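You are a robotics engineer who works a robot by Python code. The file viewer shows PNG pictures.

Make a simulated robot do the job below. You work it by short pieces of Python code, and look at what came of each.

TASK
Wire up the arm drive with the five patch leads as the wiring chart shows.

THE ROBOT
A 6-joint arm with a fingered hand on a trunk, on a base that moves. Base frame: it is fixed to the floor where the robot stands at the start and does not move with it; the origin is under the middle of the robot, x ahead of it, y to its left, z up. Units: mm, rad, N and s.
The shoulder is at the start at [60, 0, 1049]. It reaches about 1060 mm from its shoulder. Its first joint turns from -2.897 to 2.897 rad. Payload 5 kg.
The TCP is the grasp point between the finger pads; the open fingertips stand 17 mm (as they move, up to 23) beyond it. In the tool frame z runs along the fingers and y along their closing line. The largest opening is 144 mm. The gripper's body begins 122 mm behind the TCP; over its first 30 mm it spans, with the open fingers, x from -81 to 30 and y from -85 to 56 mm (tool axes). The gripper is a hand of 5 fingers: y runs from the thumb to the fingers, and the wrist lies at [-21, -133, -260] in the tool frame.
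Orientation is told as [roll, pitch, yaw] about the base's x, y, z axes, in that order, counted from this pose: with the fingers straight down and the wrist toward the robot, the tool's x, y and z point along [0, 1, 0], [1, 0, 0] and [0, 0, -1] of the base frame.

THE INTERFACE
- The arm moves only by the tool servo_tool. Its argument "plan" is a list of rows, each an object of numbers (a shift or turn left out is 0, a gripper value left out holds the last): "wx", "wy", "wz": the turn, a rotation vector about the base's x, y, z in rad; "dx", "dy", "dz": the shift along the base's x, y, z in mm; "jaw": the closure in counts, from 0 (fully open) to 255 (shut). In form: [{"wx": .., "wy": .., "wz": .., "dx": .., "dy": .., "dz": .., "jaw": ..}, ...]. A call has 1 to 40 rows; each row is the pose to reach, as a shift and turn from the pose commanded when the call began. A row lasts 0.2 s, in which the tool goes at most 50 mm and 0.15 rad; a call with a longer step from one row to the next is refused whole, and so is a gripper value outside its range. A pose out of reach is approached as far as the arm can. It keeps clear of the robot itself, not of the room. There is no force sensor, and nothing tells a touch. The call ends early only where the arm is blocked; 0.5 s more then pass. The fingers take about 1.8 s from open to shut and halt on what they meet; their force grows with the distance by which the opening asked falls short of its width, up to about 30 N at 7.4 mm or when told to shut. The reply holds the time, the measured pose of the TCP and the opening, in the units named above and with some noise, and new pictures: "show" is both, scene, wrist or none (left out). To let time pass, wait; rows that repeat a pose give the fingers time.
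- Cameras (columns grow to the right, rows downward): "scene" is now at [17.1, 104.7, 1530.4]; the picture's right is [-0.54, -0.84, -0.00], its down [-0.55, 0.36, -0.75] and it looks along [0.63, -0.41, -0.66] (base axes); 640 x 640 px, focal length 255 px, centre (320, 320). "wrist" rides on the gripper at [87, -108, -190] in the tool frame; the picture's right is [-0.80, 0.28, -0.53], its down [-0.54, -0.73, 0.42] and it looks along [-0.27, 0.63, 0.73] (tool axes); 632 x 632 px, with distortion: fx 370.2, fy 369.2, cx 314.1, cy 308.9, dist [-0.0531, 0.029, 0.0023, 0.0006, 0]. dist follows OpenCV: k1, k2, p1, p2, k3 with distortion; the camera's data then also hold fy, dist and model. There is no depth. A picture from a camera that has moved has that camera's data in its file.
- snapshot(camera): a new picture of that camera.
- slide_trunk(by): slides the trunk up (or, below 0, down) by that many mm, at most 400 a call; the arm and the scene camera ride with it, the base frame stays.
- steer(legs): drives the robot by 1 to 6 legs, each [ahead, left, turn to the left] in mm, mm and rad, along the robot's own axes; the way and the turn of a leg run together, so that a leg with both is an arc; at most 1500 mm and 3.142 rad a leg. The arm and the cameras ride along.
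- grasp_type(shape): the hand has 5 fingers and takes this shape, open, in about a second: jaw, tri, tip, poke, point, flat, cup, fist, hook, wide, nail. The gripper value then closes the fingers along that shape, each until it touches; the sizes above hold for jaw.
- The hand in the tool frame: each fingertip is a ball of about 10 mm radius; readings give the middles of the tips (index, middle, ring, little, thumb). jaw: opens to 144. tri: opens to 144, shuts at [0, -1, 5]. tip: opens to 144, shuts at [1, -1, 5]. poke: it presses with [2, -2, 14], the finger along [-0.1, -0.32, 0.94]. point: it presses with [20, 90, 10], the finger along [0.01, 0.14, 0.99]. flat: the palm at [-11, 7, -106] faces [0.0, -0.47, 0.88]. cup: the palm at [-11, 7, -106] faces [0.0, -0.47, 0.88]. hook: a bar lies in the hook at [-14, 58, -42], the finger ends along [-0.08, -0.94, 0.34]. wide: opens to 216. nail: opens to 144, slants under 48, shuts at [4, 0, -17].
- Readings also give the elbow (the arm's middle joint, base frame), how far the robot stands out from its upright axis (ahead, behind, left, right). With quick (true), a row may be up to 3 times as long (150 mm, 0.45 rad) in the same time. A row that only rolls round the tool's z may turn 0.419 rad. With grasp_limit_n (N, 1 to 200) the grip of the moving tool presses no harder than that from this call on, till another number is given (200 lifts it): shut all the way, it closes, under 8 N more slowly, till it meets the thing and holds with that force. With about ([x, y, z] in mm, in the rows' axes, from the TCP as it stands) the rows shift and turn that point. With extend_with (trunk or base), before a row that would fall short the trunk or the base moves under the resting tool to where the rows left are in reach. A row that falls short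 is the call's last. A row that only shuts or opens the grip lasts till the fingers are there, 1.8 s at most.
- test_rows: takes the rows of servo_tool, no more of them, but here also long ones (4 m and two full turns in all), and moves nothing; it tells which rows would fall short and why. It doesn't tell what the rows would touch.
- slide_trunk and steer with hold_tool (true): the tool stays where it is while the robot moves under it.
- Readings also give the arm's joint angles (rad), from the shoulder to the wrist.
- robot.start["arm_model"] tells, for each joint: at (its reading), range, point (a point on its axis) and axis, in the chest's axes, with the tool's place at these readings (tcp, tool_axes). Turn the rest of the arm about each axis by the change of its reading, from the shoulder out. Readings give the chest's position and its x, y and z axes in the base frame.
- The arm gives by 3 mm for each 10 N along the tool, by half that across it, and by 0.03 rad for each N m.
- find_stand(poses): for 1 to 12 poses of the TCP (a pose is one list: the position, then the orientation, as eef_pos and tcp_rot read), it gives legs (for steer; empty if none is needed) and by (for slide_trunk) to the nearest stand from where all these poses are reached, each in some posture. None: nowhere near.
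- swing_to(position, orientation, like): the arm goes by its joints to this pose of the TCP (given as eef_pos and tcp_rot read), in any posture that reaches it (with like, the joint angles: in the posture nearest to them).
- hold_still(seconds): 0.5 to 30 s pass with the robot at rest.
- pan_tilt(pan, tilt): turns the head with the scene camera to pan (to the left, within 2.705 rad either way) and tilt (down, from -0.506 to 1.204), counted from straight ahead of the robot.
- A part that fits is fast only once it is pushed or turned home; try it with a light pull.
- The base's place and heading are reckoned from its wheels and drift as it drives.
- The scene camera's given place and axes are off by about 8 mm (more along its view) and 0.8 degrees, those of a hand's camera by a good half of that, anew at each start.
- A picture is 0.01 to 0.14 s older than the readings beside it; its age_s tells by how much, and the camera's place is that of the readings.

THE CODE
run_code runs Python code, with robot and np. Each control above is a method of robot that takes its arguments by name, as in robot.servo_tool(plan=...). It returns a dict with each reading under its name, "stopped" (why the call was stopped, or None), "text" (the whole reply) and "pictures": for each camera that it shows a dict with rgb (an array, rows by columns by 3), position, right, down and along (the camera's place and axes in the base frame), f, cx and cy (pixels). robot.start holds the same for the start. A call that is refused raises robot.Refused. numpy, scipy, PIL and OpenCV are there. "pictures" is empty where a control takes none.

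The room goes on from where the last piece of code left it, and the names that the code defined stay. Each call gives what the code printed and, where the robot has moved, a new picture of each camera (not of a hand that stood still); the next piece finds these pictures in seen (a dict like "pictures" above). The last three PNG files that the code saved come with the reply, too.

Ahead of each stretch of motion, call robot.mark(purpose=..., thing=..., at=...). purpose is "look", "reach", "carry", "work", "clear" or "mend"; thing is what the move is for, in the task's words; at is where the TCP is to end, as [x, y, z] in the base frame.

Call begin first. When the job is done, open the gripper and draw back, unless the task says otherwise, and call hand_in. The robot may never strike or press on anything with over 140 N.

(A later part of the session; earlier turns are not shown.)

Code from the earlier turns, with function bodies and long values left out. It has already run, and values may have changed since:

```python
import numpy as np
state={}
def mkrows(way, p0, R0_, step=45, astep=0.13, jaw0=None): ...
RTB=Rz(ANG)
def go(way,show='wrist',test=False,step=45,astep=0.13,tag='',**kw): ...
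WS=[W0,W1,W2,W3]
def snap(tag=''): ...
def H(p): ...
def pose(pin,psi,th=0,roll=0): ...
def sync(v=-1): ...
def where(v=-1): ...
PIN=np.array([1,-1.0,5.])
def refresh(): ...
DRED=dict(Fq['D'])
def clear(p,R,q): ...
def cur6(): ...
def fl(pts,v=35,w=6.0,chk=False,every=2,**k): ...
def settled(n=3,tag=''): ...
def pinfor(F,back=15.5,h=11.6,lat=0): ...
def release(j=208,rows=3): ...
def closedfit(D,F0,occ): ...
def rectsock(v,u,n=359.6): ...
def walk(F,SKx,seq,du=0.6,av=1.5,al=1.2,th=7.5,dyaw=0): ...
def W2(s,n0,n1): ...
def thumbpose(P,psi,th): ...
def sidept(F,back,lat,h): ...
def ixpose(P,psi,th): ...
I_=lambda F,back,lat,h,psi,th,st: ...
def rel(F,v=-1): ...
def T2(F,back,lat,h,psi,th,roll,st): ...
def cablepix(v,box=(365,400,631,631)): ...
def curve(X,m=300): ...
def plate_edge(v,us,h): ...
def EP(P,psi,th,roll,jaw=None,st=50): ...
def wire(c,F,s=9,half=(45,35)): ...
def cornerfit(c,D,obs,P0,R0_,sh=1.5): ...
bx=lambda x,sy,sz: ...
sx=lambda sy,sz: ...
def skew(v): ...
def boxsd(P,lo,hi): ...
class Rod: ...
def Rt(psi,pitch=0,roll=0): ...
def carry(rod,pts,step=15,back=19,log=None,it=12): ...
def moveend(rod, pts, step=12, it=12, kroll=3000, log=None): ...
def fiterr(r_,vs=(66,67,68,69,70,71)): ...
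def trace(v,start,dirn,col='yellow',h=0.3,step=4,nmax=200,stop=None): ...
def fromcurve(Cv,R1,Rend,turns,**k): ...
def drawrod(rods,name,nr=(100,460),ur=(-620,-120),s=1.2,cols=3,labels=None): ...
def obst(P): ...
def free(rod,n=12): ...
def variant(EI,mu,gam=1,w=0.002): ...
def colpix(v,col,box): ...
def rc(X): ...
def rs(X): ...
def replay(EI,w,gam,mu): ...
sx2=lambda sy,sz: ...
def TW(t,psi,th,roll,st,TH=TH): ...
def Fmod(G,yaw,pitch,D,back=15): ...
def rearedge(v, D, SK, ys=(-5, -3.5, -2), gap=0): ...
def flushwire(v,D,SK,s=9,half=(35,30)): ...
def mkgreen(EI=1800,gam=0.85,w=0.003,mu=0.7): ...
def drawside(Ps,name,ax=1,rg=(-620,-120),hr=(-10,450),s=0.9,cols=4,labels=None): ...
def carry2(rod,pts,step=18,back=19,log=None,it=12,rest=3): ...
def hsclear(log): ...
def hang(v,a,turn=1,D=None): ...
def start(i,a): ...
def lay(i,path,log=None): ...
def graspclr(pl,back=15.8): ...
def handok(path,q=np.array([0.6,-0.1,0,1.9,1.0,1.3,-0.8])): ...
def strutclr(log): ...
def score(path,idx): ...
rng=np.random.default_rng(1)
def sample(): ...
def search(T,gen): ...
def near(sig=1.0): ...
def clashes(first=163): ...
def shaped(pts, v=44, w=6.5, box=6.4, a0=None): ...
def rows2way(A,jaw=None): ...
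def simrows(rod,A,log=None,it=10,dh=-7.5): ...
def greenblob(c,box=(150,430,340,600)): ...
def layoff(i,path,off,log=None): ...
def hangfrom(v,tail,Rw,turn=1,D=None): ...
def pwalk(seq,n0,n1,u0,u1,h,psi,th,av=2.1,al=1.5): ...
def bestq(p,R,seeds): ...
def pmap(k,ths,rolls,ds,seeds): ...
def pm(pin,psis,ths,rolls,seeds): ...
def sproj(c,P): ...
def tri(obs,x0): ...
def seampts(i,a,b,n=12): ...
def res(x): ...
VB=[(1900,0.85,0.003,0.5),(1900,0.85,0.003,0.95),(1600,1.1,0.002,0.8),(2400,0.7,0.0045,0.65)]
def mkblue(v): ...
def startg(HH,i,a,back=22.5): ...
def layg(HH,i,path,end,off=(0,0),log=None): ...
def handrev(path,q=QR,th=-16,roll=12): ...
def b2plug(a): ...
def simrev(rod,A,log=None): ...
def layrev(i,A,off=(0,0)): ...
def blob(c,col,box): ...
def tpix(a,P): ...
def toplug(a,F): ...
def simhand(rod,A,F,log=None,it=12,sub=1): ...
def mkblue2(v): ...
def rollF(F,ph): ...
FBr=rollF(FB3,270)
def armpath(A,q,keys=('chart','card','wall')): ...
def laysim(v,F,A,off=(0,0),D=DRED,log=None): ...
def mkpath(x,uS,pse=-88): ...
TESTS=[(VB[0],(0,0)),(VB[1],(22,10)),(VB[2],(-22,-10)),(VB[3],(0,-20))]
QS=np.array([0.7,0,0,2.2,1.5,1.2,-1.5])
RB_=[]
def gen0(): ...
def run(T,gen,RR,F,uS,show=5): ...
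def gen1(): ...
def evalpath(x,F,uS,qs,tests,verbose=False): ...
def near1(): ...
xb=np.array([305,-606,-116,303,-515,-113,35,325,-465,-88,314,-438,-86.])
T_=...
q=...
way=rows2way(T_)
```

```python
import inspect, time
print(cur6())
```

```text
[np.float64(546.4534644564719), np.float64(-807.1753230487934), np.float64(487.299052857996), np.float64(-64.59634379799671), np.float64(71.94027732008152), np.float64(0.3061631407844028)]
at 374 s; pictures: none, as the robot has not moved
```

```python
from PIL import Image
r=robot.snapshot(camera='scene');Image.fromarray(r['pictures']['scene']['rgb']).resize((1280,1280),Image.LANCZOS).save('s.png')
Image.fromarray(WS[121]['rgb']).save('w.png')
print(T_)
```

```text
[[ 546.365 -807.107  490.804  -64.603   71.886    0.406]
 [ 545.908 -806.756  499.461  -64.636   71.705    0.748]
 [ 544.847 -805.952  512.029  -64.72    71.345    1.431]
 [ 542.622 -804.307  527.873  -64.931   70.683    2.666]
 [ 538.68  -801.423  546.464  -65.35    69.675    4.557]
 [ 532.688 -797.027  566.938  -66.033   68.415    7.   ]
 [ 524.215 -790.707  588.173  -67.072   67.069    9.778]
 [ 512.448 -781.687  605.812  -68.664   65.746   12.706]
 [ 497.209 -769.738  619.067  -70.916   64.521   15.607]
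 [ 478.999 -755.212  628.93   -73.812   63.474   18.279]
 [ 459.224 -739.193  635.638  -77.189   62.746   20.381]
 [ 438.853 -722.448  639.457  -80.935   62.379   21.672]
 [ 418.383 -705.396  641.008  -84.995   62.278   22.143]
 [ 398.591 -688.735  640.823  -89.228   62.313   21.89 ]
 [ 380.626 -673.489  638.889  -93.398   62.472   20.916]
 [ 365.05  -660.145  635.19   -97.352   62.749   19.289]
 [ 351.586 -648.455  629.061 -101.118   63.174   17.025]
 [ 339.629 -637.907  619.614 -104.729   63.767   14.214]
 [ 329.444 -628.786  606.607 -107.946   64.47    11.208]
 [ 321.29  -621.373  589.555 -110.588   65.215    8.329]
 [ 315.036 -615.587  569.224 -112.668   65.944    5.782]
 [ 310.48  -611.292  549.758 -114.224   66.597    3.68 ]
 [ 307.395 -608.334  531.622 -115.296   67.161    2.015]
 [ 305.712 -606.702  515.893 -115.858   67.583    0.887]
 [ 305.143 -606.143  503.643 -115.999   67.835    0.302]
 [ 305.022 -606.022  495.379 -116.      67.96     0.058]
 [ 305.    -606.     492.    -116.      68.      -0.   ]]
at 374 s; pictures: s.png, w.png
```

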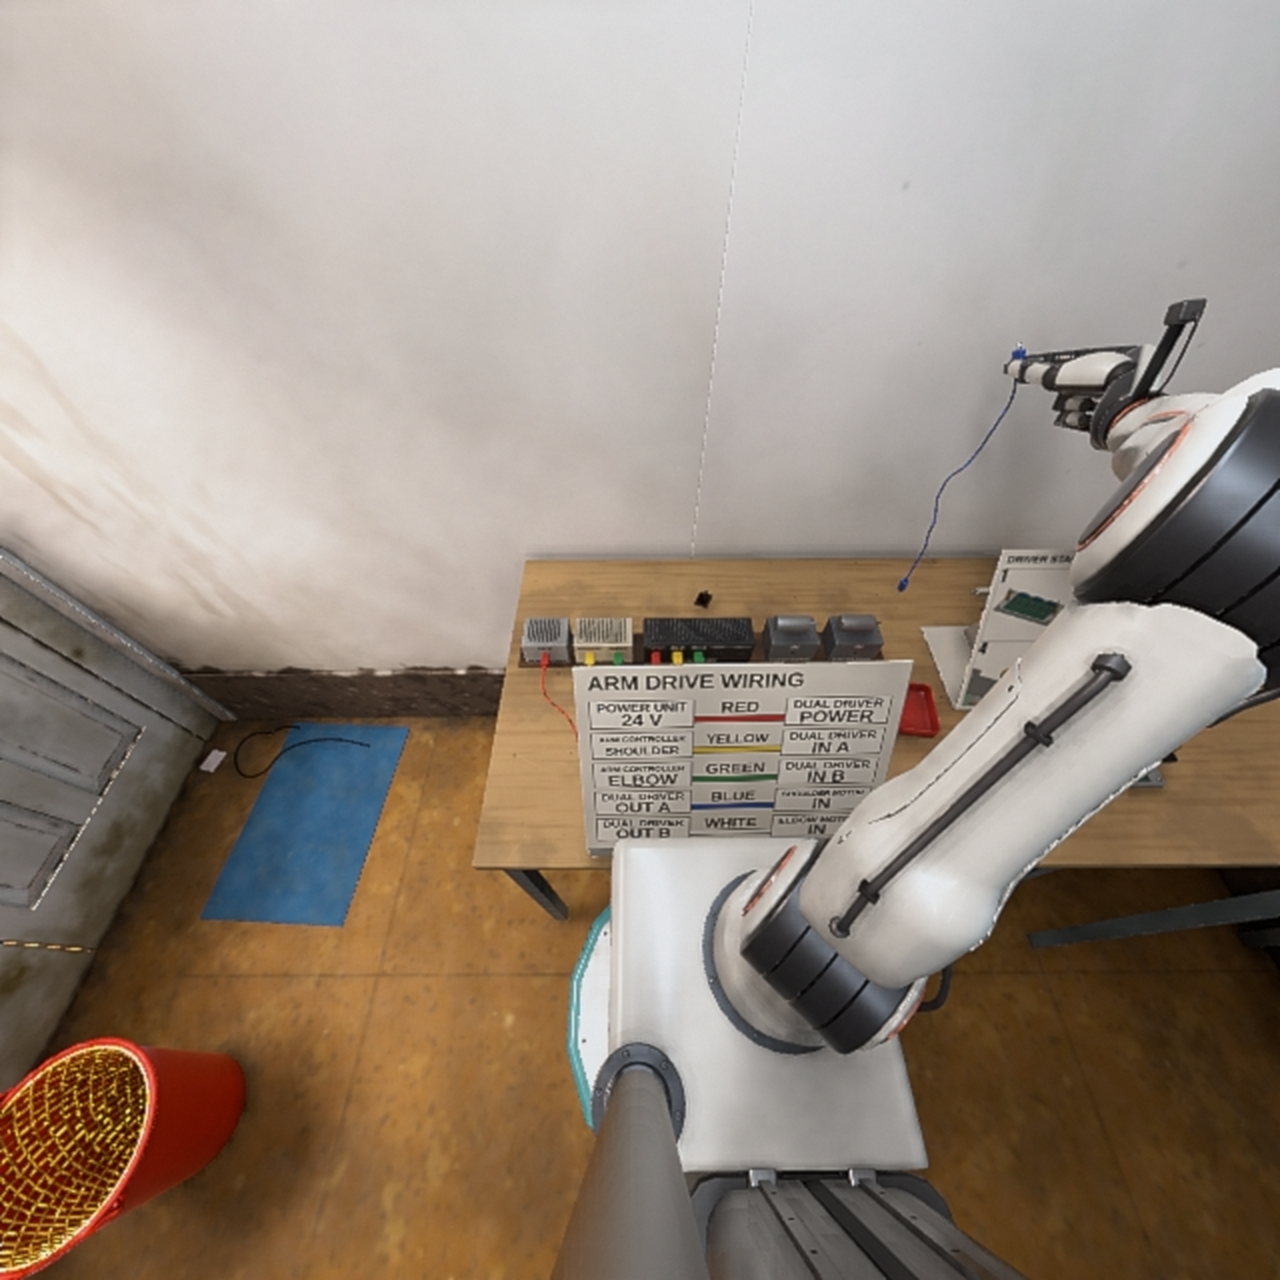

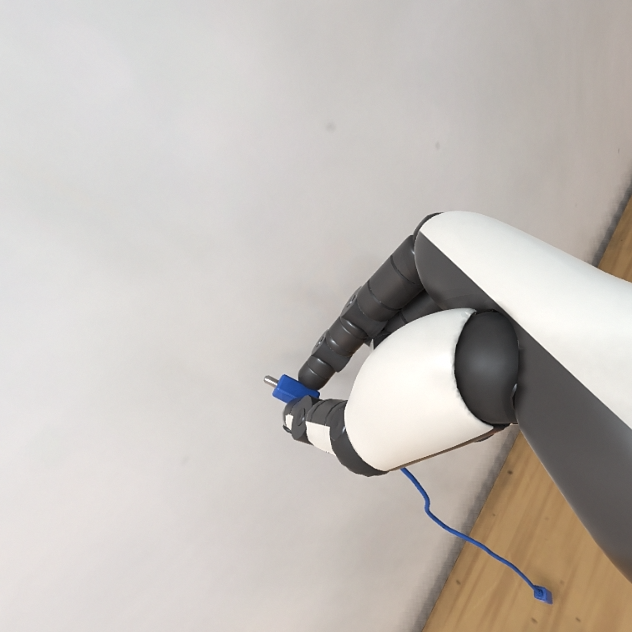

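```python
def trows(A,jaw=None):
    way=rows2way(A);rows=mkrows(way,state['pc'],state['Rc'],50,0.15,None)
    if len(rows)>40: 
        way=rows2way(A[np.unique(np.linspace(0,len(A)-1,40).round().astype(int))]);rows=mkrows(way,state['pc'],state['Rc'],500,1.5,None)
    return len(rows),robot.test_rows(plan=rows)['text']
def qpath(A,every=3,q=None):
    q=np.array(state['r']['joint angles']) if q is None else q
    for i,a in enumerate(A):
        q,e,o=clear(*pose(a[:3],*a[3:6]),q)
        if i%every==0 or i==len(A)-1: print(i,np.round(a).astype(int),q.round(2),'e%.0f'%e,{k:round(v[0]) for k,v in o.items() if v[0]<45})
    return q
xb=[305,-606,-116,303,-515,-113,35,325,-465,-88,314,-438,-86]
a0,ptsL=mkpath(xb,-418)
T1=shaped([(440,-795,515,-85,70,0),(335,-765,522,-105,68,0),(308,-690,512,-114,68,0),(305,-606,492,-116,68,0)],v=40,w=6,box=6.5)
qpath(T1);print(trows(T1))
L1=shaped(ptsL,v=32,w=8,box=2.5,a0=a0)
TL=np.r_[T1,L1];qpath(TL[len(T1):],3,qpath(T1,100));print(trows(TL))
```

```text
0 [ 544 -807  488  -65   72    0] [ 0.78  0.36  0.    1.67  1.69  0.64 -0.83] e0 {}
3 [ 509 -804  498  -72   71    0] [ 0.77  0.22  0.    1.83  1.87  0.51 -0.91] e0 {}
6 [ 433 -792  513  -86   70    0] [ 0.71 -0.06  0.    2.1   2.59  0.25 -1.4 ] e0 {}
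9 [ 355 -753  518 -102   68    0] [ 0.72 -0.34  0.    2.3   2.86  0.06 -1.5 ] e38 {}
12 [ 314 -677  507 -113   68    0] [ 0.16 -0.46  0.    2.44  1.9  -1.01  0.32] e0 {}
15 [ 305 -618  495 -116   68    0] [-0.1  -0.44  0.    2.46  2.1  -1.35  0.5 ] e0 {}
17 [ 305 -606  492 -116   68    0] [-0.14 -0.43  0.    2.46  2.13 -1.4   0.54] e0 {}
(18, 'would fall short: row 8, 9, 10, 11, 12, 13, 14, 15, 16, 17, 18 (row 8: joint 4 at its end (1 is at the shoulder); short by 9.0 mm and 0.052 rad; another posture of the arm reaches the last pose; with extend_with the robot looks for a place from which the rows are in reach)\nfingertips at the last pose, as now bent (base frame): [[809.0, -362.0, 1292.0], [748.0, -297.0, 1313.0], [736.0, -285.0, 1295.0], [727.0, -275.0, 1281.0], [825.0, -338.0, 1292.0]]')
0 [ 544 -807  488  -65   72    0] [ 0.78  0.36  0.    1.67  1.69  0.64 -0.83] e0 {}
17 [ 305 -606  492 -116   68    0] [-0.14 -0.43  0.    2.46  2.13 -1.4   0.54] e0 {}
0 [ 305 -606  483 -116   68    0] [-0.14 -0.42  0.    2.47  2.12 -1.39  0.56] e0 {}
3 [ 304 -571  425 -115   52    0] [-0.19 -0.34  0.    2.39  2.38 -1.42  0.34] e0 {}
6 [ 306 -503  363 -109   32    0] [-0.26 -0.21  0.    2.26  2.67 -1.46  0.01] e0 {}
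9 [ 323 -470  276  -90   23    0] [-0.23 -0.11  0.    2.36  2.49 -1.11 -0.29] e0 {}
12 [ 319 -449  185  -86   15    0] [-0.25  0.11  0.    2.34  2.43 -1.01 -0.3 ] e0 {'chart': 31}
15 [ 313 -427   93  -87    9    0] [-0.3   0.37  0.    2.27  2.39 -0.95 -0.18] e0 {'chart': 34, 'units': 42}
18 [ 326 -418   48  -88    8    0] [-0.31  0.53  0.    2.19  2.36 -0.93 -0.12] e0 {'chart': 35, 'units': 21}
(38, 'would fall short: row 8, 9, 10, 11, 12, 13, 14, 15, 16, 17, 18, 19, 20, 21, 22, 23, 24, 25, 26, 27, 28, 29, 30 (row 8: joint 4 at its end (1 is at the shoulder); short by 9.0 mm and 0.052 rad; another posture of the arm reaches the last pose; with extend_with the robot looks for a place from which the rows are in reach)\nfingertips at the last pose, as now bent (base frame): [[871.0, -184.0, 848.0], [847.0, -164.0, 934.0], [824.0, -159.0, 939.0], [806.0, -153.0, 943.0], [875.0, -155.0, 849.0]]')
at 374 s; pictures: scene, wrist
```

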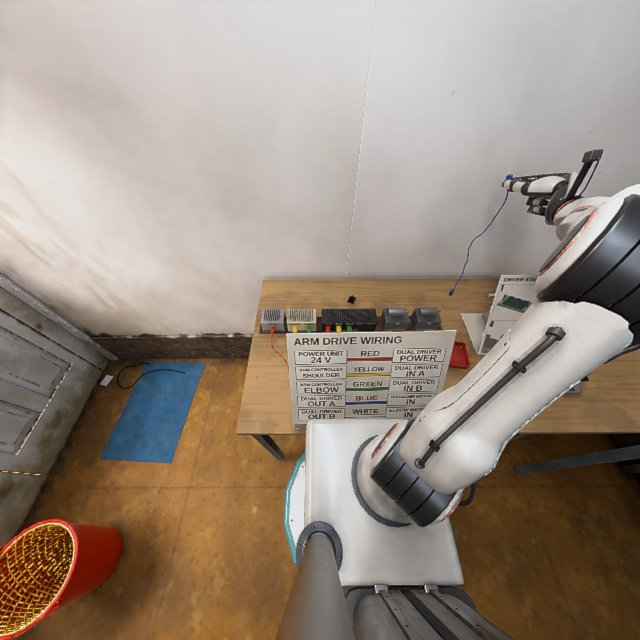

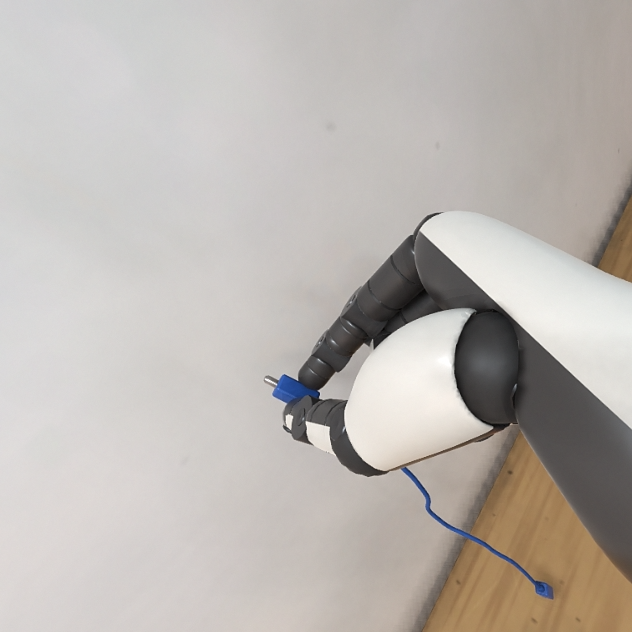

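```python
for i in range(84,122):
    c=WS[i];r=c['r'];X=RTB.T@c['tR'];print(i,c['tag'],H(c['tp']+c['tR']@PIN).round(),'psi %.0f th %.0f'%(np.degrees(np.arctan2(X[1,0],X[0,0]))-90,np.degrees(np.arcsin(X[2,0]))),r.get('joint angles'))
qpath(T_,2)
```

```text
84 y2 lift [ 268. -369.   19.] psi -179 th 8 [-0.202, 0.806, 0.0, 1.731, -0.431, 1.492, 2.939]
85 y2 front [ 321. -333.   47.] psi -93 th 8 [-0.49, 0.595, 0.0, 2.051, -1.086, 1.086, 2.492]
86 y2 in1 [ 332. -336.   47.] psi -98 th 8 [-0.475, 0.635, 0.0, 1.976, -1.056, 1.155, 2.48]
87 y2 in2 [ 340. -335.   48.] psi -95 th 8 [-0.466, 0.635, 0.0, 1.969, -1.072, 1.134, 2.44]
88 y2 in3 [ 345. -335.   47.] psi -95 th 7 [-0.457, 0.649, 0.0, 1.943, -1.065, 1.148, 2.41]
89 y2 in4 [ 349. -335.   47.] psi -95 th 7 [-0.454, 0.654, 0.0, 1.934, -1.065, 1.15, 2.405]
90 y2 pull [ 347. -335.   47.] psi -95 th 8 [-0.461, 0.642, 0.0, 1.955, -1.072, 1.134, 2.428]
91 y2 open [ 343. -337.   78.] psi -95 th 8 [-0.459, 0.567, 0.0, 1.977, -1.061, 1.182, 2.367]
92 g1 pre [ 501. -236.   41.] psi 22 th 8 [-0.14, 0.754, 0.0, 1.759, 1.475, 0.297, -1.73]
93 g1 close [ 501. -230.   13.] psi 22 th 8 [-0.152, 0.817, 0.0, 1.735, 1.613, 0.288, -1.869]
94 g1 high [ 265. -462.  479.] psi 20 th 8 [0.447, -0.325, 0.0, 1.962, 0.19, 1.381, -1.276]
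95 g hang [ 266. -462.  478.] psi 20 th 8 [0.449, -0.328, 0.0, 1.965, 0.195, 1.375, -1.279]
96 g1 front [ 322. -376.   48.] psi -90 th 8 [-0.407, 0.562, 0.0, 2.117, -1.166, 1.018, 2.491]
97 g1 in1 [ 335. -380.   47.] psi -90 th 8 [-0.382, 0.576, 0.0, 2.086, -1.164, 1.012, 2.459]
98 g1 in2 [ 343. -379.   48.] psi -91 th 7 [-0.375, 0.602, 0.0, 2.032, -1.136, 1.054, 2.405]
99 g1 in3 [ 347. -378.   47.] psi -91 th 7 [-0.375, 0.604, 0.0, 2.03, -1.14, 1.044, 2.419]
100 g1 in4 [ 348. -378.   47.] psi -91 th 7 [-0.377, 0.609, 0.0, 2.021, -1.14, 1.054, 2.412]
101 g1 pull [ 346. -378.   47.] psi -91 th 8 [-0.379, 0.597, 0.0, 2.046, -1.152, 1.035, 2.436]
102 g2 pre [ 274. -474.   47.] psi -140 th 8 [-0.154, 0.63, 0.0, 1.984, -0.836, 1.292, 2.634]
103 g2 close [ 271. -480.   12.] psi -135 th 8 [-0.152, 0.691, 0.0, 2.005, -0.873, 1.178, 2.662]
104 g2 front [ 315. -225.   45.] psi -96 th 8 [-0.677, 0.71, 0.0, 1.829, -0.967, 1.293, 2.461]
105 g2 in1 [ 328. -226.   48.] psi -86 th 6 [-0.663, 0.689, 0.0, 1.854, -1.023, 1.225, 2.353]
106 g2 realign [ 327. -224.   49.] psi -94 th 7 [-0.661, 0.712, 0.0, 1.806, -0.981, 1.295, 2.4]
107 g2 in2 [ 331. -224.   47.] psi -94 th 7 [-0.658, 0.724, 0.0, 1.791, -0.981, 1.3, 2.391]
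108 g2 in3 [ 338. -226.   46.] psi -95 th 7 [-0.642, 0.745, 0.0, 1.754, -0.977, 1.318, 2.37]
109 g2 relax [ 343. -224.   47.] psi -93 th 7 [-0.648, 0.735, 0.0, 1.772, -0.997, 1.293, 2.377]
110 g2 home [ 345. -225.   46.] psi -91 th 7 [-0.644, 0.738, 0.0, 1.768, -1.005, 1.288, 2.36]
111 g2 pull [ 343. -225.   46.] psi -91 th 7 [-0.649, 0.728, 0.0, 1.787, -1.009, 1.274, 2.377]
112 g2 open [ 340. -225.   77.] psi -91 th 8 [-0.651, 0.654, 0.0, 1.815, -1.007, 1.306, 2.342]
113 b1 pre [ 551. -800.   53.] psi 13 th -15 [0.564, 1.004, 0.0, 1.199, 0.485, 0.483, -1.489]
114 b1 close [ 551. -802.   15.] psi 15 th -17 [0.565, 1.068, 0.0, 1.19, 0.62, 0.429, -1.649]
115 b1 close2 [ 553. -800.   14.] psi 15 th -17 [0.572, 1.061, 0.0, 1.22, 0.775, 0.412, -1.801]
116 b1 up [ 534. -799.  451.] psi 12 th -12 [0.627, 0.649, 0.0, 0.838, 0.08, 1.265, -1.363]
117 b1 pre2 [ 540. -715.   46.] psi -108 th 14 [0.237, 0.984, 0.0, 1.297, -1.138, 1.031, 2.018]
118 b1 close3 [ 546. -710.   13.] psi -110 th 15 [0.211, 1.079, 0.0, 1.227, -1.189, 1.077, 2.112]
119 b1 half [ 520. -719.  234.] psi -45 th 11 [0.503, 0.625, 0.0, 1.361, -0.133, 0.796, 0.066]
120 b1 up2 [ 546. -807.  487.] psi -65 th 72 [0.77, 0.37, 0.0, 1.658, 1.682, 0.641, -0.831]
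121 b hang [ 548. -808.  487.] psi -65 th 72 [0.77, 0.37, 0.0, 1.658, 1.682, 0.641, -0.831]
0 [ 546 -807  491  -65   72    0] [ 0.78  0.37  0.    1.65  1.66  0.65 -0.81] e0 {}
2 [ 545 -806  512  -65   71    1] [ 0.78  0.35  0.    1.62  1.54  0.65 -0.69] e0 {}
4 [ 539 -801  546  -65   70    5] [ 0.8   0.33  0.    1.54  1.29  0.7  -0.46] e0 {}
6 [ 524 -791  588  -67   67   10] [ 0.82  0.3   0.    1.43  1.    0.82 -0.24] e0 {}
8 [ 497 -770  619  -71   65   16] [ 0.83  0.23  0.    1.42  0.81  0.93 -0.1 ] e0 {}
10 [ 459 -739  636  -77   63   20] [0.83 0.08 0.   1.53 0.72 0.95 0.01] e0 {}
12 [ 418 -705  641  -85   62   22] [ 0.8  -0.13  0.    1.73  0.66  0.83  0.19] e0 {}
14 [ 381 -673  639  -93   62   21] [ 0.71 -0.35  0.    1.94  0.45  0.63  0.57] e0 {}
16 [ 352 -648  629 -101   63   17] [ 0.52 -0.52  0.    2.1  -0.26  0.5   1.41] e0 {}
18 [ 329 -629  607 -108   64   11] [ 0.24 -0.6   0.    2.23 -1.16  0.76  2.26] e0 {}
20 [ 315 -616  569 -113   66    6] [ 0.01 -0.58  0.    2.33 -1.56  1.11  2.58] e0 {}
22 [ 307 -608  532 -115   67    2] [-0.1  -0.5   0.    2.39 -1.73  1.33  2.74] e0 {}
24 [ 305 -606  504 -116   68    0] [-0.14 -0.45  0.    2.44 -1.79  1.4   2.85] e0 {}
26 [ 305 -606  492 -116   68    0] [-0.14 -0.43  0.    2.46 -1.81  1.4   2.89] e0 {}
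at 374 s; pictures: none, as the robot has not moved
```

```python
cands={
'a':[(530,-785,585,-76,65,14),(505,-750,620,-100,62,20),(460,-705,620,-124,63,16),(385,-650,605,-128,64,8),(318,-612,560,-120,66,2),(305,-606,492,-116,68,0)],
'b':[(535,-770,570,-76,65,14),(510,-710,600,-98,62,20),(460,-655,605,-118,63,14),(385,-620,595,-124,64,6),(318,-608,555,-120,66,2),(305,-606,492,-116,68,0)],
}
for k,p in cands.items():
    T1=shaped(p,v=40,w=6,box=6.5);print(k);q=qpath(T1,2);print(trows(T1))
    print([ (int(a[0]),int(a[2])) for a in T1])
```

```text
a
0 [ 546 -807  491  -65   72    1] [ 0.78  0.37  0.    1.65  1.65  0.65 -0.8 ] e0 {}
2 [ 543 -803  512  -67   70    4] [ 0.78  0.34  0.    1.61  1.48  0.64 -0.62] e0 {}
4 [ 537 -794  544  -71   68    8] [ 0.77  0.29  0.    1.57  1.24  0.62 -0.35] e0 {}
6 [ 528 -781  581  -79   65   14] [0.74 0.21 0.   1.54 0.92 0.6  0.02] e0 {}
8 [ 516 -766  606  -89   63   18] [0.68 0.11 0.   1.58 0.59 0.51 0.47] e0 {}
10 [ 502 -749  616 -101   62   19] [ 0.57  0.    0.    1.67 -0.05  0.41  1.24] e0 {}
12 [ 483 -728  619 -112   62   18] [ 0.42 -0.08  0.    1.75 -0.84  0.56  2.06] e0 {}
14 [ 449 -699  616 -121   63   15] [ 0.24 -0.15  0.    1.83 -1.29  0.89  2.41] e0 {}
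16 [ 402 -665  602 -124   64   10] [ 0.09 -0.23  0.    1.96 -1.52  1.18  2.53] e0 {}
18 [ 354 -634  570 -123   65    5] [-0.04 -0.33  0.    2.15 -1.66  1.36  2.64] e0 {}
20 [ 321 -614  534 -119   67    2] [-0.11 -0.4   0.    2.31 -1.74  1.42  2.74] e0 {}
22 [ 307 -607  505 -117   68    0] [-0.14 -0.43  0.    2.42 -1.79  1.41  2.84] e0 {}
24 [ 305 -606  492 -116   68    0] [-0.14 -0.43  0.    2.46 -1.81  1.4   2.89] e0 {}
(25, 'every row is in reach\nfingertips at the last pose, as now bent (base frame): [[809.0, -362.0, 1292.0], [748.0, -297.0, 1313.0], [736.0, -285.0, 1295.0], [727.0, -275.0, 1281.0], [825.0, -338.0, 1292.0]]')
[(546, 490), (544, 499), (543, 511), (540, 526), (536, 543), (532, 562), (527, 581), (522, 595), (516, 605), (509, 612), (502, 616), (493, 618), (482, 619), (468, 618), (449, 615), (426, 610), (401, 601), (377, 588), (354, 569), (334, 551), (320, 533), (311, 518), (306, 505), (305, 495), (304, 491)]
b
0 [ 546 -806  490  -65   72    1] [ 0.78  0.37  0.    1.65  1.65  0.65 -0.8 ] e0 {}
2 [ 544 -799  508  -67   70    4] [ 0.77  0.34  0.    1.62  1.5   0.63 -0.64] e0 {}
4 [ 540 -785  536  -72   68    8] [ 0.76  0.28  0.    1.6   1.28  0.6  -0.38] e0 {}
6 [ 531 -761  568  -80   65   14] [0.71 0.18 0.   1.61 0.97 0.54 0.01] e0 {}
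8 [ 519 -732  589  -90   63   18] [0.62 0.06 0.   1.68 0.55 0.41 0.57] e0 {}
10 [ 500 -701  599 -101   63   18] [ 0.46 -0.07  0.    1.79 -0.41  0.37  1.66] e0 {}
12 [ 467 -669  602 -112   63   15] [ 0.26 -0.17  0.    1.89 -1.17  0.7   2.35] e0 {}
14 [ 417 -641  594 -119   64   10] [ 0.07 -0.25  0.    1.99 -1.48  1.08  2.54] e0 {}
16 [ 365 -620  566 -120   65    5] [-0.05 -0.32  0.    2.15 -1.65  1.33  2.64] e0 {}
18 [ 325 -609  533 -119   67    2] [-0.13 -0.39  0.    2.31 -1.74  1.43  2.74] e0 {}
20 [ 307 -606  505 -117   68    0] [-0.14 -0.43  0.    2.42 -1.79  1.42  2.84] e0 {}
22 [ 305 -606  492 -116   68    0] [-0.14 -0.43  0.    2.46 -1.81  1.4   2.89] e0 {}
(23, 'every row is in reach\nfingertips at the last pose, as now bent (base frame): [[809.0, -362.0, 1292.0], [748.0, -297.0, 1313.0], [736.0, -285.0, 1295.0], [727.0, -275.0, 1281.0], [825.0, -338.0, 1292.0]]')
[(546, 490), (545, 497), (544, 508), (542, 521), (539, 535), (535, 551), (531, 567), (525, 580), (518, 589), (510, 594), (499, 599), (485, 601), (467, 601), (443, 599), (417, 593), (390, 582), (364, 566), (342, 549), (324, 533), (313, 518), (307, 505), (305, 495), (305, 492)]
at 374 s; pictures: scene, wrist
```

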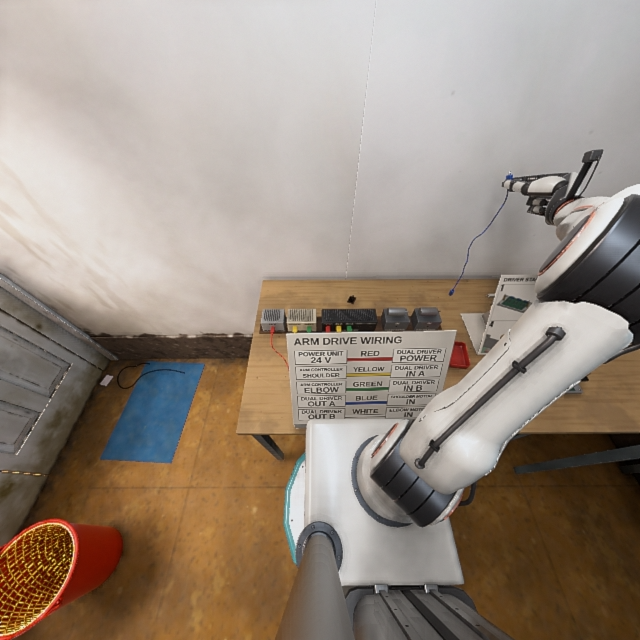

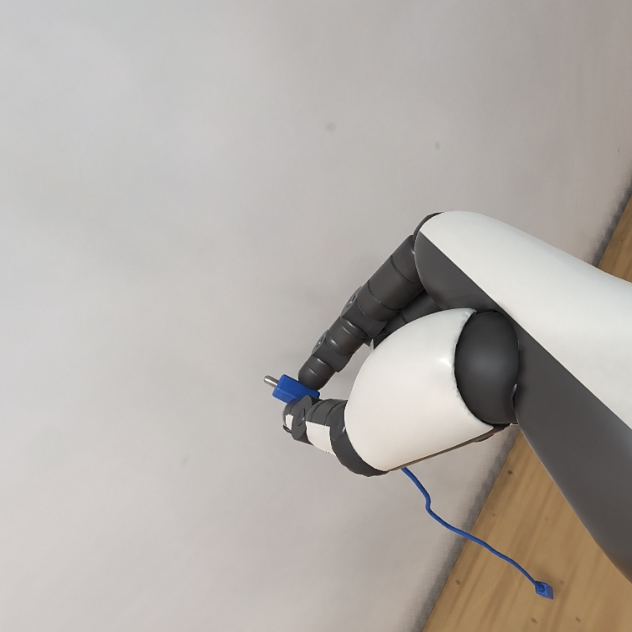

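```python
p=[(530,-785,590,-76,65,14),(505,-750,628,-100,62,20),(460,-705,632,-124,63,16),(385,-650,625,-128,64,8),(312,-610,595,-121,66,2),(305,-606,492,-116,68,0)]
T1=shaped(p,v=40,w=6,box=6.5);q=qpath(T1,2);print(trows(T1));print([ (int(a[0]),int(a[2])) for a in T1])
L1=shaped(ptsL,v=32,w=8,box=2.5,a0=a0);qpath(L1,1,q);print(trows(np.r_[T1,L1]))
```

```text
0 [ 546 -807  491  -65   72    1] [ 0.78  0.37  0.    1.65  1.65  0.65 -0.8 ] e0 {}
2 [ 543 -803  513  -67   70    4] [ 0.78  0.34  0.    1.61  1.48  0.64 -0.62] e0 {}
4 [ 537 -794  546  -71   68    8] [ 0.77  0.29  0.    1.57  1.23  0.62 -0.34] e0 {}
6 [ 528 -782  585  -79   65   14] [0.74 0.21 0.   1.53 0.91 0.61 0.03] e0 {}
8 [ 517 -766  612  -89   63   17] [0.68 0.11 0.   1.56 0.57 0.53 0.48] e0 {}
10 [ 503 -749  624 -101   62   19] [ 0.57  0.01  0.    1.64 -0.03  0.44  1.21] e0 {}
12 [ 484 -729  630 -112   62   18] [ 0.42 -0.08  0.    1.72 -0.8   0.57  1.99] e0 {}
14 [ 451 -701  630 -121   63   15] [ 0.25 -0.15  0.    1.8  -1.25  0.9   2.35] e0 {}
16 [ 403 -666  622 -124   64   10] [ 0.09 -0.23  0.    1.91 -1.49  1.2   2.47] e0 {}
18 [ 354 -635  599 -123   65    5] [-0.04 -0.33  0.    2.07 -1.64  1.39  2.55] e0 {}
20 [ 320 -614  559 -120   67    2] [-0.12 -0.41  0.    2.26 -1.73  1.46  2.66] e0 {}
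22 [ 306 -607  522 -117   67    0] [-0.14 -0.44  0.    2.39 -1.77  1.44  2.78] e0 {}
24 [ 305 -606  496 -116   68    0] [-0.14 -0.43  0.    2.45 -1.8   1.41  2.87] e0 {}
25 [ 305 -606  492 -116   68    0] [-0.14 -0.43  0.    2.46 -1.81  1.4   2.89] e0 {}
(26, 'every row is in reach\nfingertips at the last pose, as now bent (base frame): [[809.0, -362.0, 1292.0], [748.0, -297.0, 1313.0], [736.0, -285.0, 1295.0], [727.0, -275.0, 1281.0], [825.0, -338.0, 1292.0]]')
[(546, 490), (544, 499), (543, 512), (540, 528), (536, 546), (532, 565), (527, 585), (522, 601), (516, 612), (510, 619), (502, 624), (494, 627), (484, 629), (469, 630), (451, 629), (428, 627), (402, 622), (377, 613), (354, 599), (334, 579), (319, 558), (310, 539), (306, 521), (305, 507), (305, 496), (305, 491)]
0 [ 305 -606  483 -116   68    0] [-0.14 -0.42  0.    2.47 -1.81  1.39  2.91] e0 {}
1 [ 305 -604  467 -116   66    0] [-0.14 -0.4   0.    2.47 -1.79  1.38  2.9 ] e0 {}
2 [ 305 -593  444 -116   60    0] [-0.16 -0.37  0.    2.45 -1.71  1.39  2.83] e0 {}
3 [ 304 -571  425 -115   52    0] [-0.2  -0.34  0.    2.39 -1.58  1.42  2.66] e0 {}
4 [ 303 -544  407 -114   44    0] [-0.23 -0.29  0.    2.32 -1.46  1.48  2.49] e0 {}
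5 [ 304 -520  387 -113   37    0] [-0.25 -0.24  0.    2.27 -1.37  1.51  2.37] e0 {}
6 [ 306 -503  363 -109   32    0] [-0.26 -0.21  0.    2.26 -1.31  1.46  2.31] e0 {}
7 [ 312 -491  336 -103   29    0] [-0.25 -0.19  0.    2.29 -1.28  1.35  2.28] e0 {}
8 [ 318 -479  306  -96   26    0] [-0.24 -0.16  0.    2.33 -1.26  1.21  2.25] e0 {}
9 [ 323 -470  276  -90   23    0] [-0.23 -0.11  0.    2.36 -1.25  1.11  2.25] e0 {}
10 [ 324 -462  246  -88   21    0] [-0.23 -0.05  0.    2.36 -1.25  1.05  2.26] e0 {}
11 [ 322 -455  216  -87   18    0] [-0.24  0.03  0.    2.35 -1.25  1.03  2.28] e0 {'chart': 38}
12 [ 319 -449  185  -86   15    0] [-0.25  0.11  0.    2.34 -1.25  1.01  2.31] e0 {'chart': 31}
13 [ 316 -443  155  -86   13    0] [-0.26  0.19  0.    2.32 -1.25  0.99  2.34] e0 {'chart': 31}
14 [ 314 -435  124  -86   11    0] [-0.28  0.28  0.    2.3  -1.25  0.97  2.39] e0 {'chart': 37}
15 [ 313 -427   93  -87    9    0] [-0.3   0.38  0.    2.27 -1.26  0.95  2.45] e0 {'chart': 34, 'units': 42}
16 [ 316 -420   67  -88    9    0] [-0.31  0.46  0.    2.23 -1.26  0.94  2.5 ] e0 {'chart': 32, 'units': 32}
17 [ 322 -418   52  -88    9    0] [-0.31  0.51  0.    2.2  -1.27  0.93  2.52] e0 {'chart': 33, 'units': 26}
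18 [ 326 -418   48  -88    8    0] [-0.31  0.53  0.    2.19 -1.27  0.93  2.53] e0 {'chart': 35, 'units': 21}
Traceback (most recent call last):
  File "code273", line 3, in <module>
    L1=shaped(ptsL,v=32,w=8,box=2.5,a0=a0);qpath(L1,1,q);print(trows(np.r_[T1,L1]))
                                                               ~~~~~^^^^^^^^^^^^^^
  File "code270", line 5, in trows
    return len(rows),robot.test_rows(plan=rows)['text']
                     ~~~~~~~~~~~~~~~^^^^^^^^^^^
Refused: the rows must be a list of 1 to 40 entries
at 374 s; pictures: scene, wrist
```

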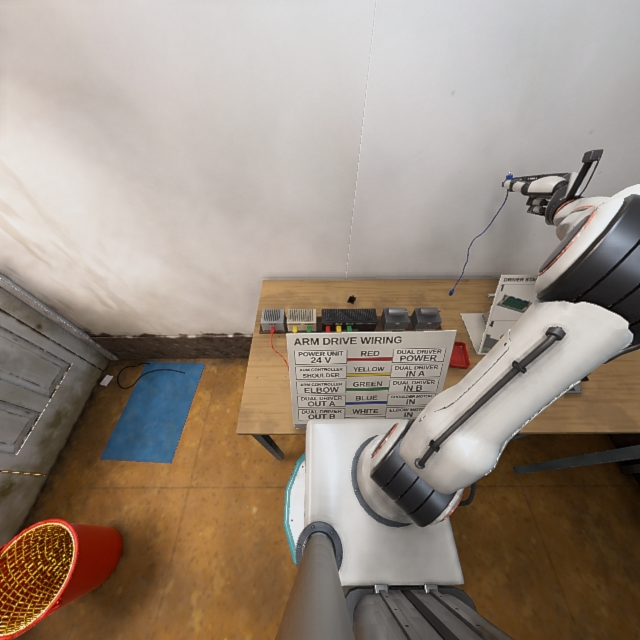

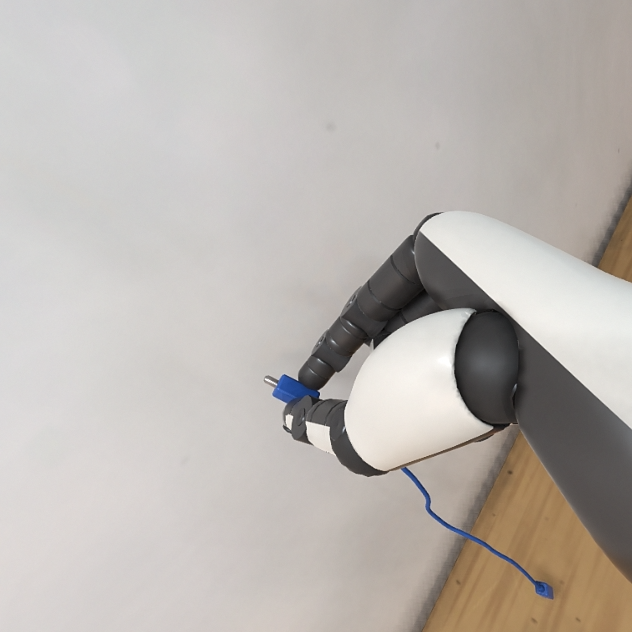

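```python
TL=np.r_[T1[1::2],L1]
way=rows2way(TL);rows=mkrows(way,state['pc'],state['Rc'],500,1.5,None);print(len(rows),robot.test_rows(plan=rows)['text'])
# rod: height of the free plug along the traverse (static)
for a in T1[14::2]:
    rod=hangfrom(VB,*toplug(a,FBr),turn=1,D=DRED);print(a.round(),rod.plug()[:3].round(),rod.P[:,2].min().round())
```

```text
35 every row is in reach
fingertips at the last pose, as now bent (base frame): [[871.0, -184.0, 848.0], [847.0, -164.0, 934.0], [824.0, -159.0, 939.0], [806.0, -153.0, 943.0], [875.0, -155.0, 849.0]]
Traceback (most recent call last):
  File "code274", line 5, in <module>
    rod=hangfrom(VB,*toplug(a,FBr),turn=1,D=DRED);print(a.round(),rod.plug()[:3].round(),rod.P[:,2].min().round())
  File "code206", line 6, in hangfrom
    for k in range(12): rod.solve(40,fric=False)
                        ~~~~~~~~~^^^^^^^^^^^^^^^
  File "code141", line 52, in solve
    E,g,Hh=s.terms(s.R)
           ~~~~~~~^^^^^
  File "code141", line 29, in terms
    K=np.tile([s.gam,1,1],(n,1))*s.EI/DS;K[[0,-1]]*=2;E=0.5*(K*e*e).sum();Ke=K*e
      ~~~~~~~^^^^^^^^^^^^^^^^^^^
ValueError: setting an array element with a sequence. The requested array has an inhomogeneous shape after 1 dimensions. The detected shape was (3,) + inhomogeneous part.
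at 374 s; pictures: scene, wrist
```

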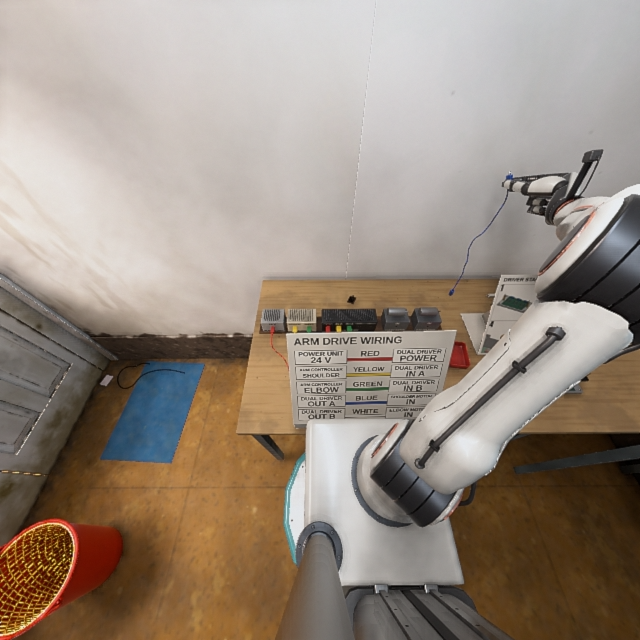

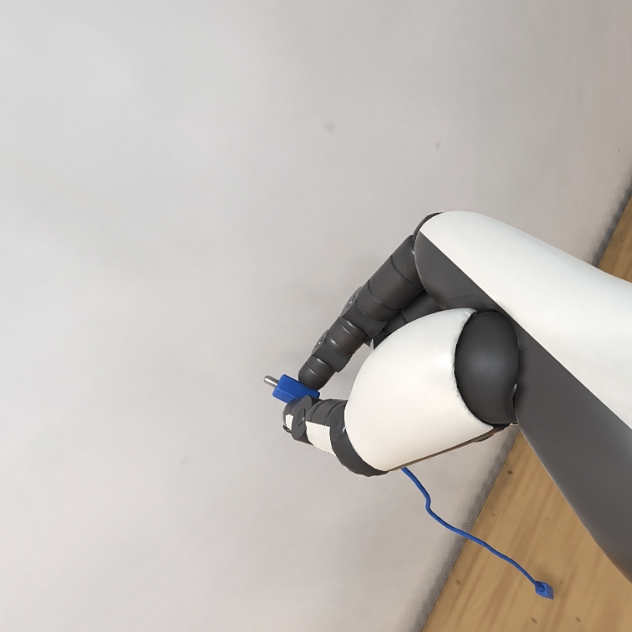

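```python
print(VB,TESTS)
for a in T1[13::2]:
    rod=hangfrom(VB[0],*toplug(a,FBr),turn=1,D=DRED);print(a.round(),rod.plug()[:3].round(),rod.P[:,2].min().round())
```

```text
[(1900, 0.85, 0.003, 0.5), (1900, 0.85, 0.003, 0.95), (1600, 1.1, 0.002, 0.8), (2400, 0.7, 0.0045, 0.65)] [((1900, 0.85, 0.003, 0.5), (0, 0)), ((1900, 0.85, 0.003, 0.95), (22, 10)), ((1600, 1.1, 0.002, 0.8), (-22, -10)), ((2400, 0.7, 0.0045, 0.65), (0, -20))]
[ 470. -716.  630. -117.   63.   17.] [ 442. -704.  178.] 170.0
[ 428. -684.  627. -123.   63.   13.] [ 403. -669.  175.] 166.0
[ 378. -649.  614. -124.   65.    8.] [ 354. -634.  161.] 152.0
[ 335. -623.  579. -122.   66.    3.] [ 312. -608.  126.] 118.0
[ 310. -609.  540. -118.   67.    1.] [ 288. -596.   86.] 78.0
[ 305. -606.  507. -117.   68.    0.] [ 283. -595.   54.] 45.0
[ 305. -606.  492. -116.   68.   -0.] [ 282. -595.   39.] 30.0
at 374 s; pictures: none, as the robot has not moved
```

```python
robot.mark(purpose='carry',thing='first blue plug to OUT A',at=[float(x) for x in pose((326,-418,48),-88,8.5)[0]])
r=go(rows2way(T1),show='both',astep=0.15,step=50,tag='b land');where()
Image.fromarray(r['pictures']['scene']['rgb'][150:420,230:560]).resize((1320,1080),Image.LANCZOS).save('s.png')
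```

```text
t 380.0 T [ 299.5 -605.1  492.6] err [-0.7 -0.2 -0.3] [ 2. -2. -2.] w 0.0 q [-0.148, -0.417, 0.0, 2.447, -1.808, 1.405, 2.889]
W 122
pin [ 304.37 -607.47  492.3 ] psi -116.15 th 68.02 roll -0.14
at 380 s; pictures: scene, wrist, s.png
```

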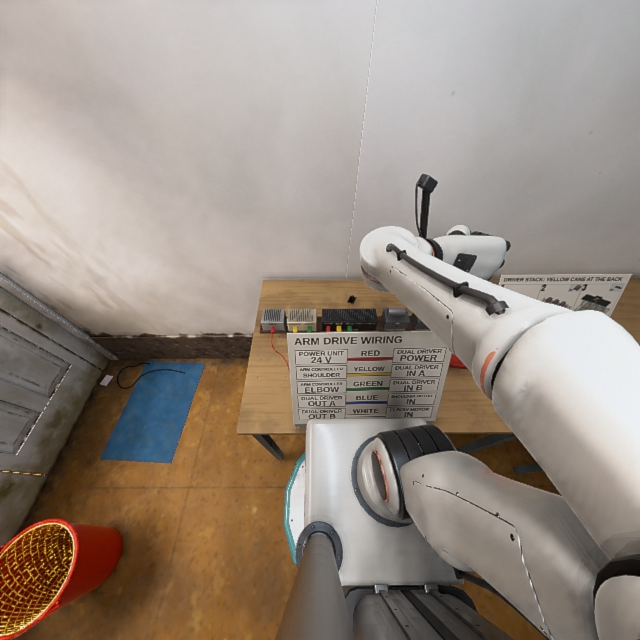

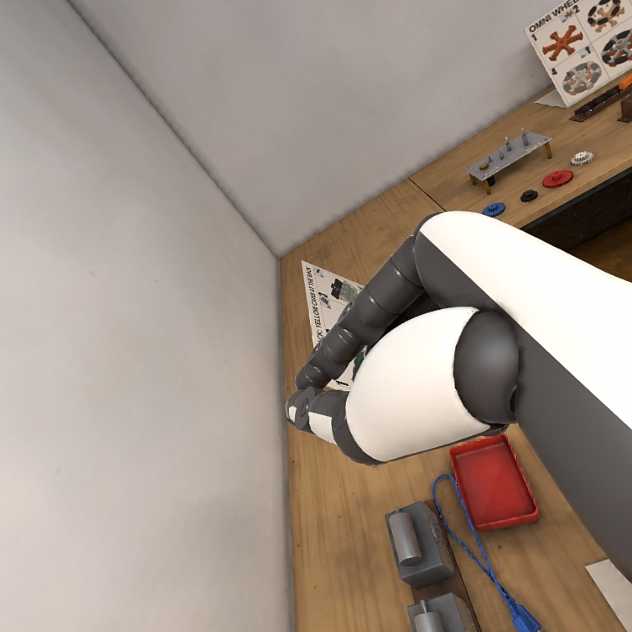

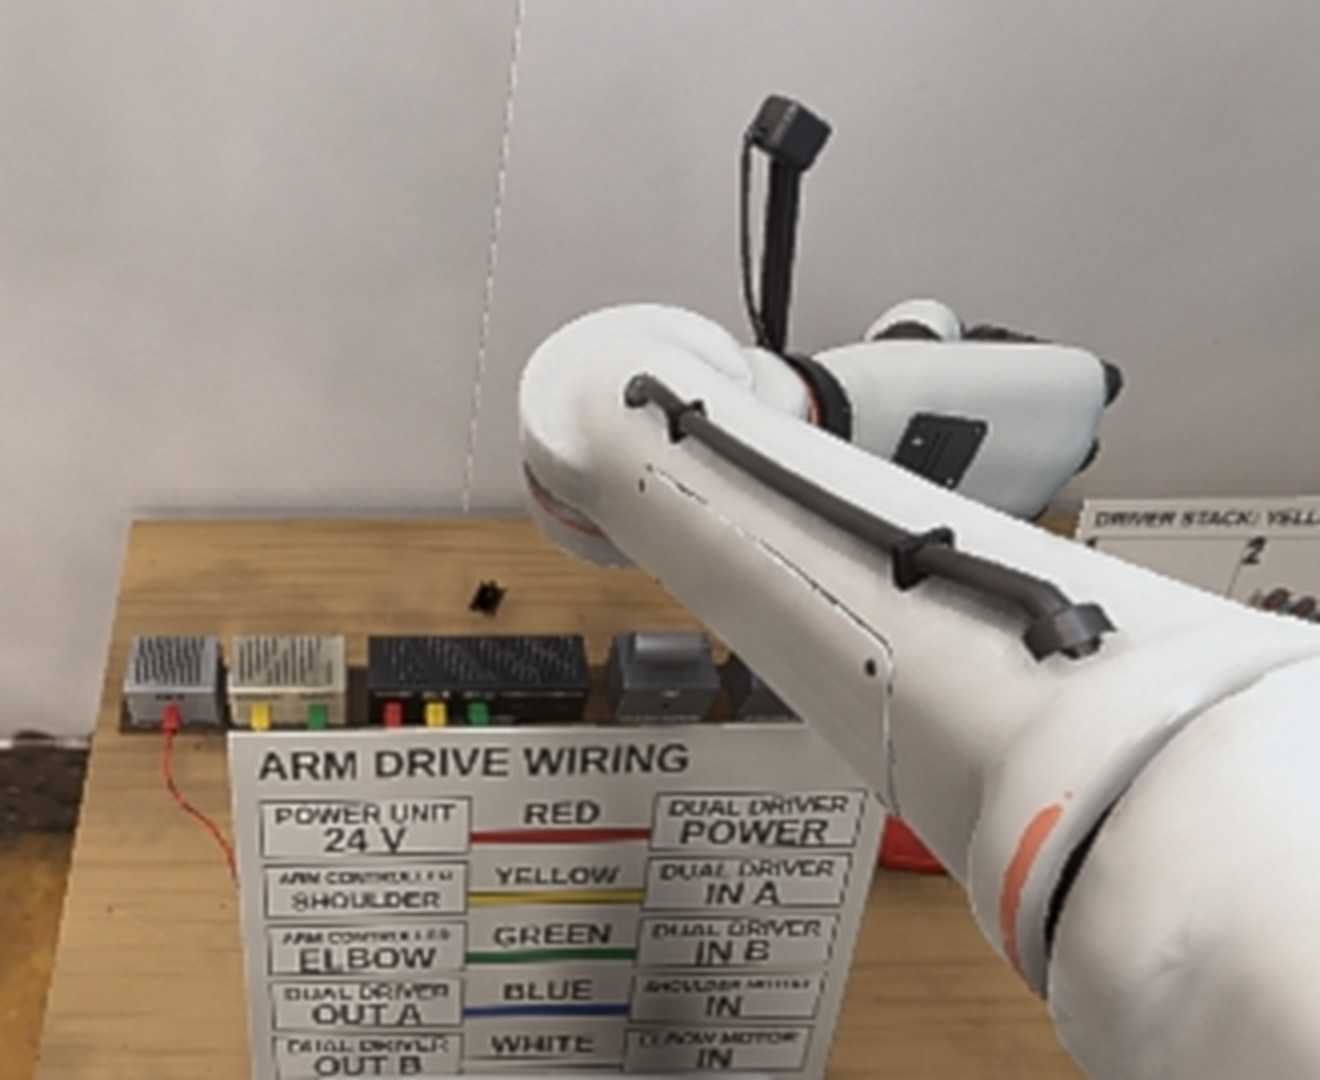

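```python
c=snap('b dropped');settled();c=WS[-1];refresh()
Image.fromarray(c['rgb'][400:632,340:632]).resize((1168,928),Image.LANCZOS).save('w.png')
Image.fromarray(WS[122]['rgb'][400:632,340:632]).resize((1168,928),Image.LANCZOS).save('w0.png')
print(r['text'])
```

```text
W 123
settled after 1 d 0.0042
time_s: 380.0
eef_pos: [812.4, -349.0, 1292.6]
tcp_rot: [1.187, 0.003, -2.213]
width: 0.0
shape: tip
fingertips: [[1.6, 8.9, 6.2], [-12.3, -6.7, -68.9], [-35.5, -10.6, -79.2], [-50.9, -11.9, -88.6], [1.3, -11.4, 3.3]]
joint angles: [-0.148, -0.417, 0.0, 2.447, -1.808, 1.405, 2.889]
elbow: [305.9, -81.1, 1520.7]
joints allow a turn about the tool's z of: [0.524, -0.175]
trunk travel left (down, up): [-588.0, 2.0]
robot x, y, heading: [359.7, -71.2, -0.184]
stands out: [528.0, 319.0, 319.0, 319.0]
chest position: [356.1, -71.2, 1179.4]
chest axes: [[0.9828, -0.1845, -0.0001], [0.1845, 0.9828, -0.0003], [0.0001, 0.0003, 1.0]]
head pan, tilt: [0.002, 0.949]
at 380 s; pictures: w.png, w0.png
```

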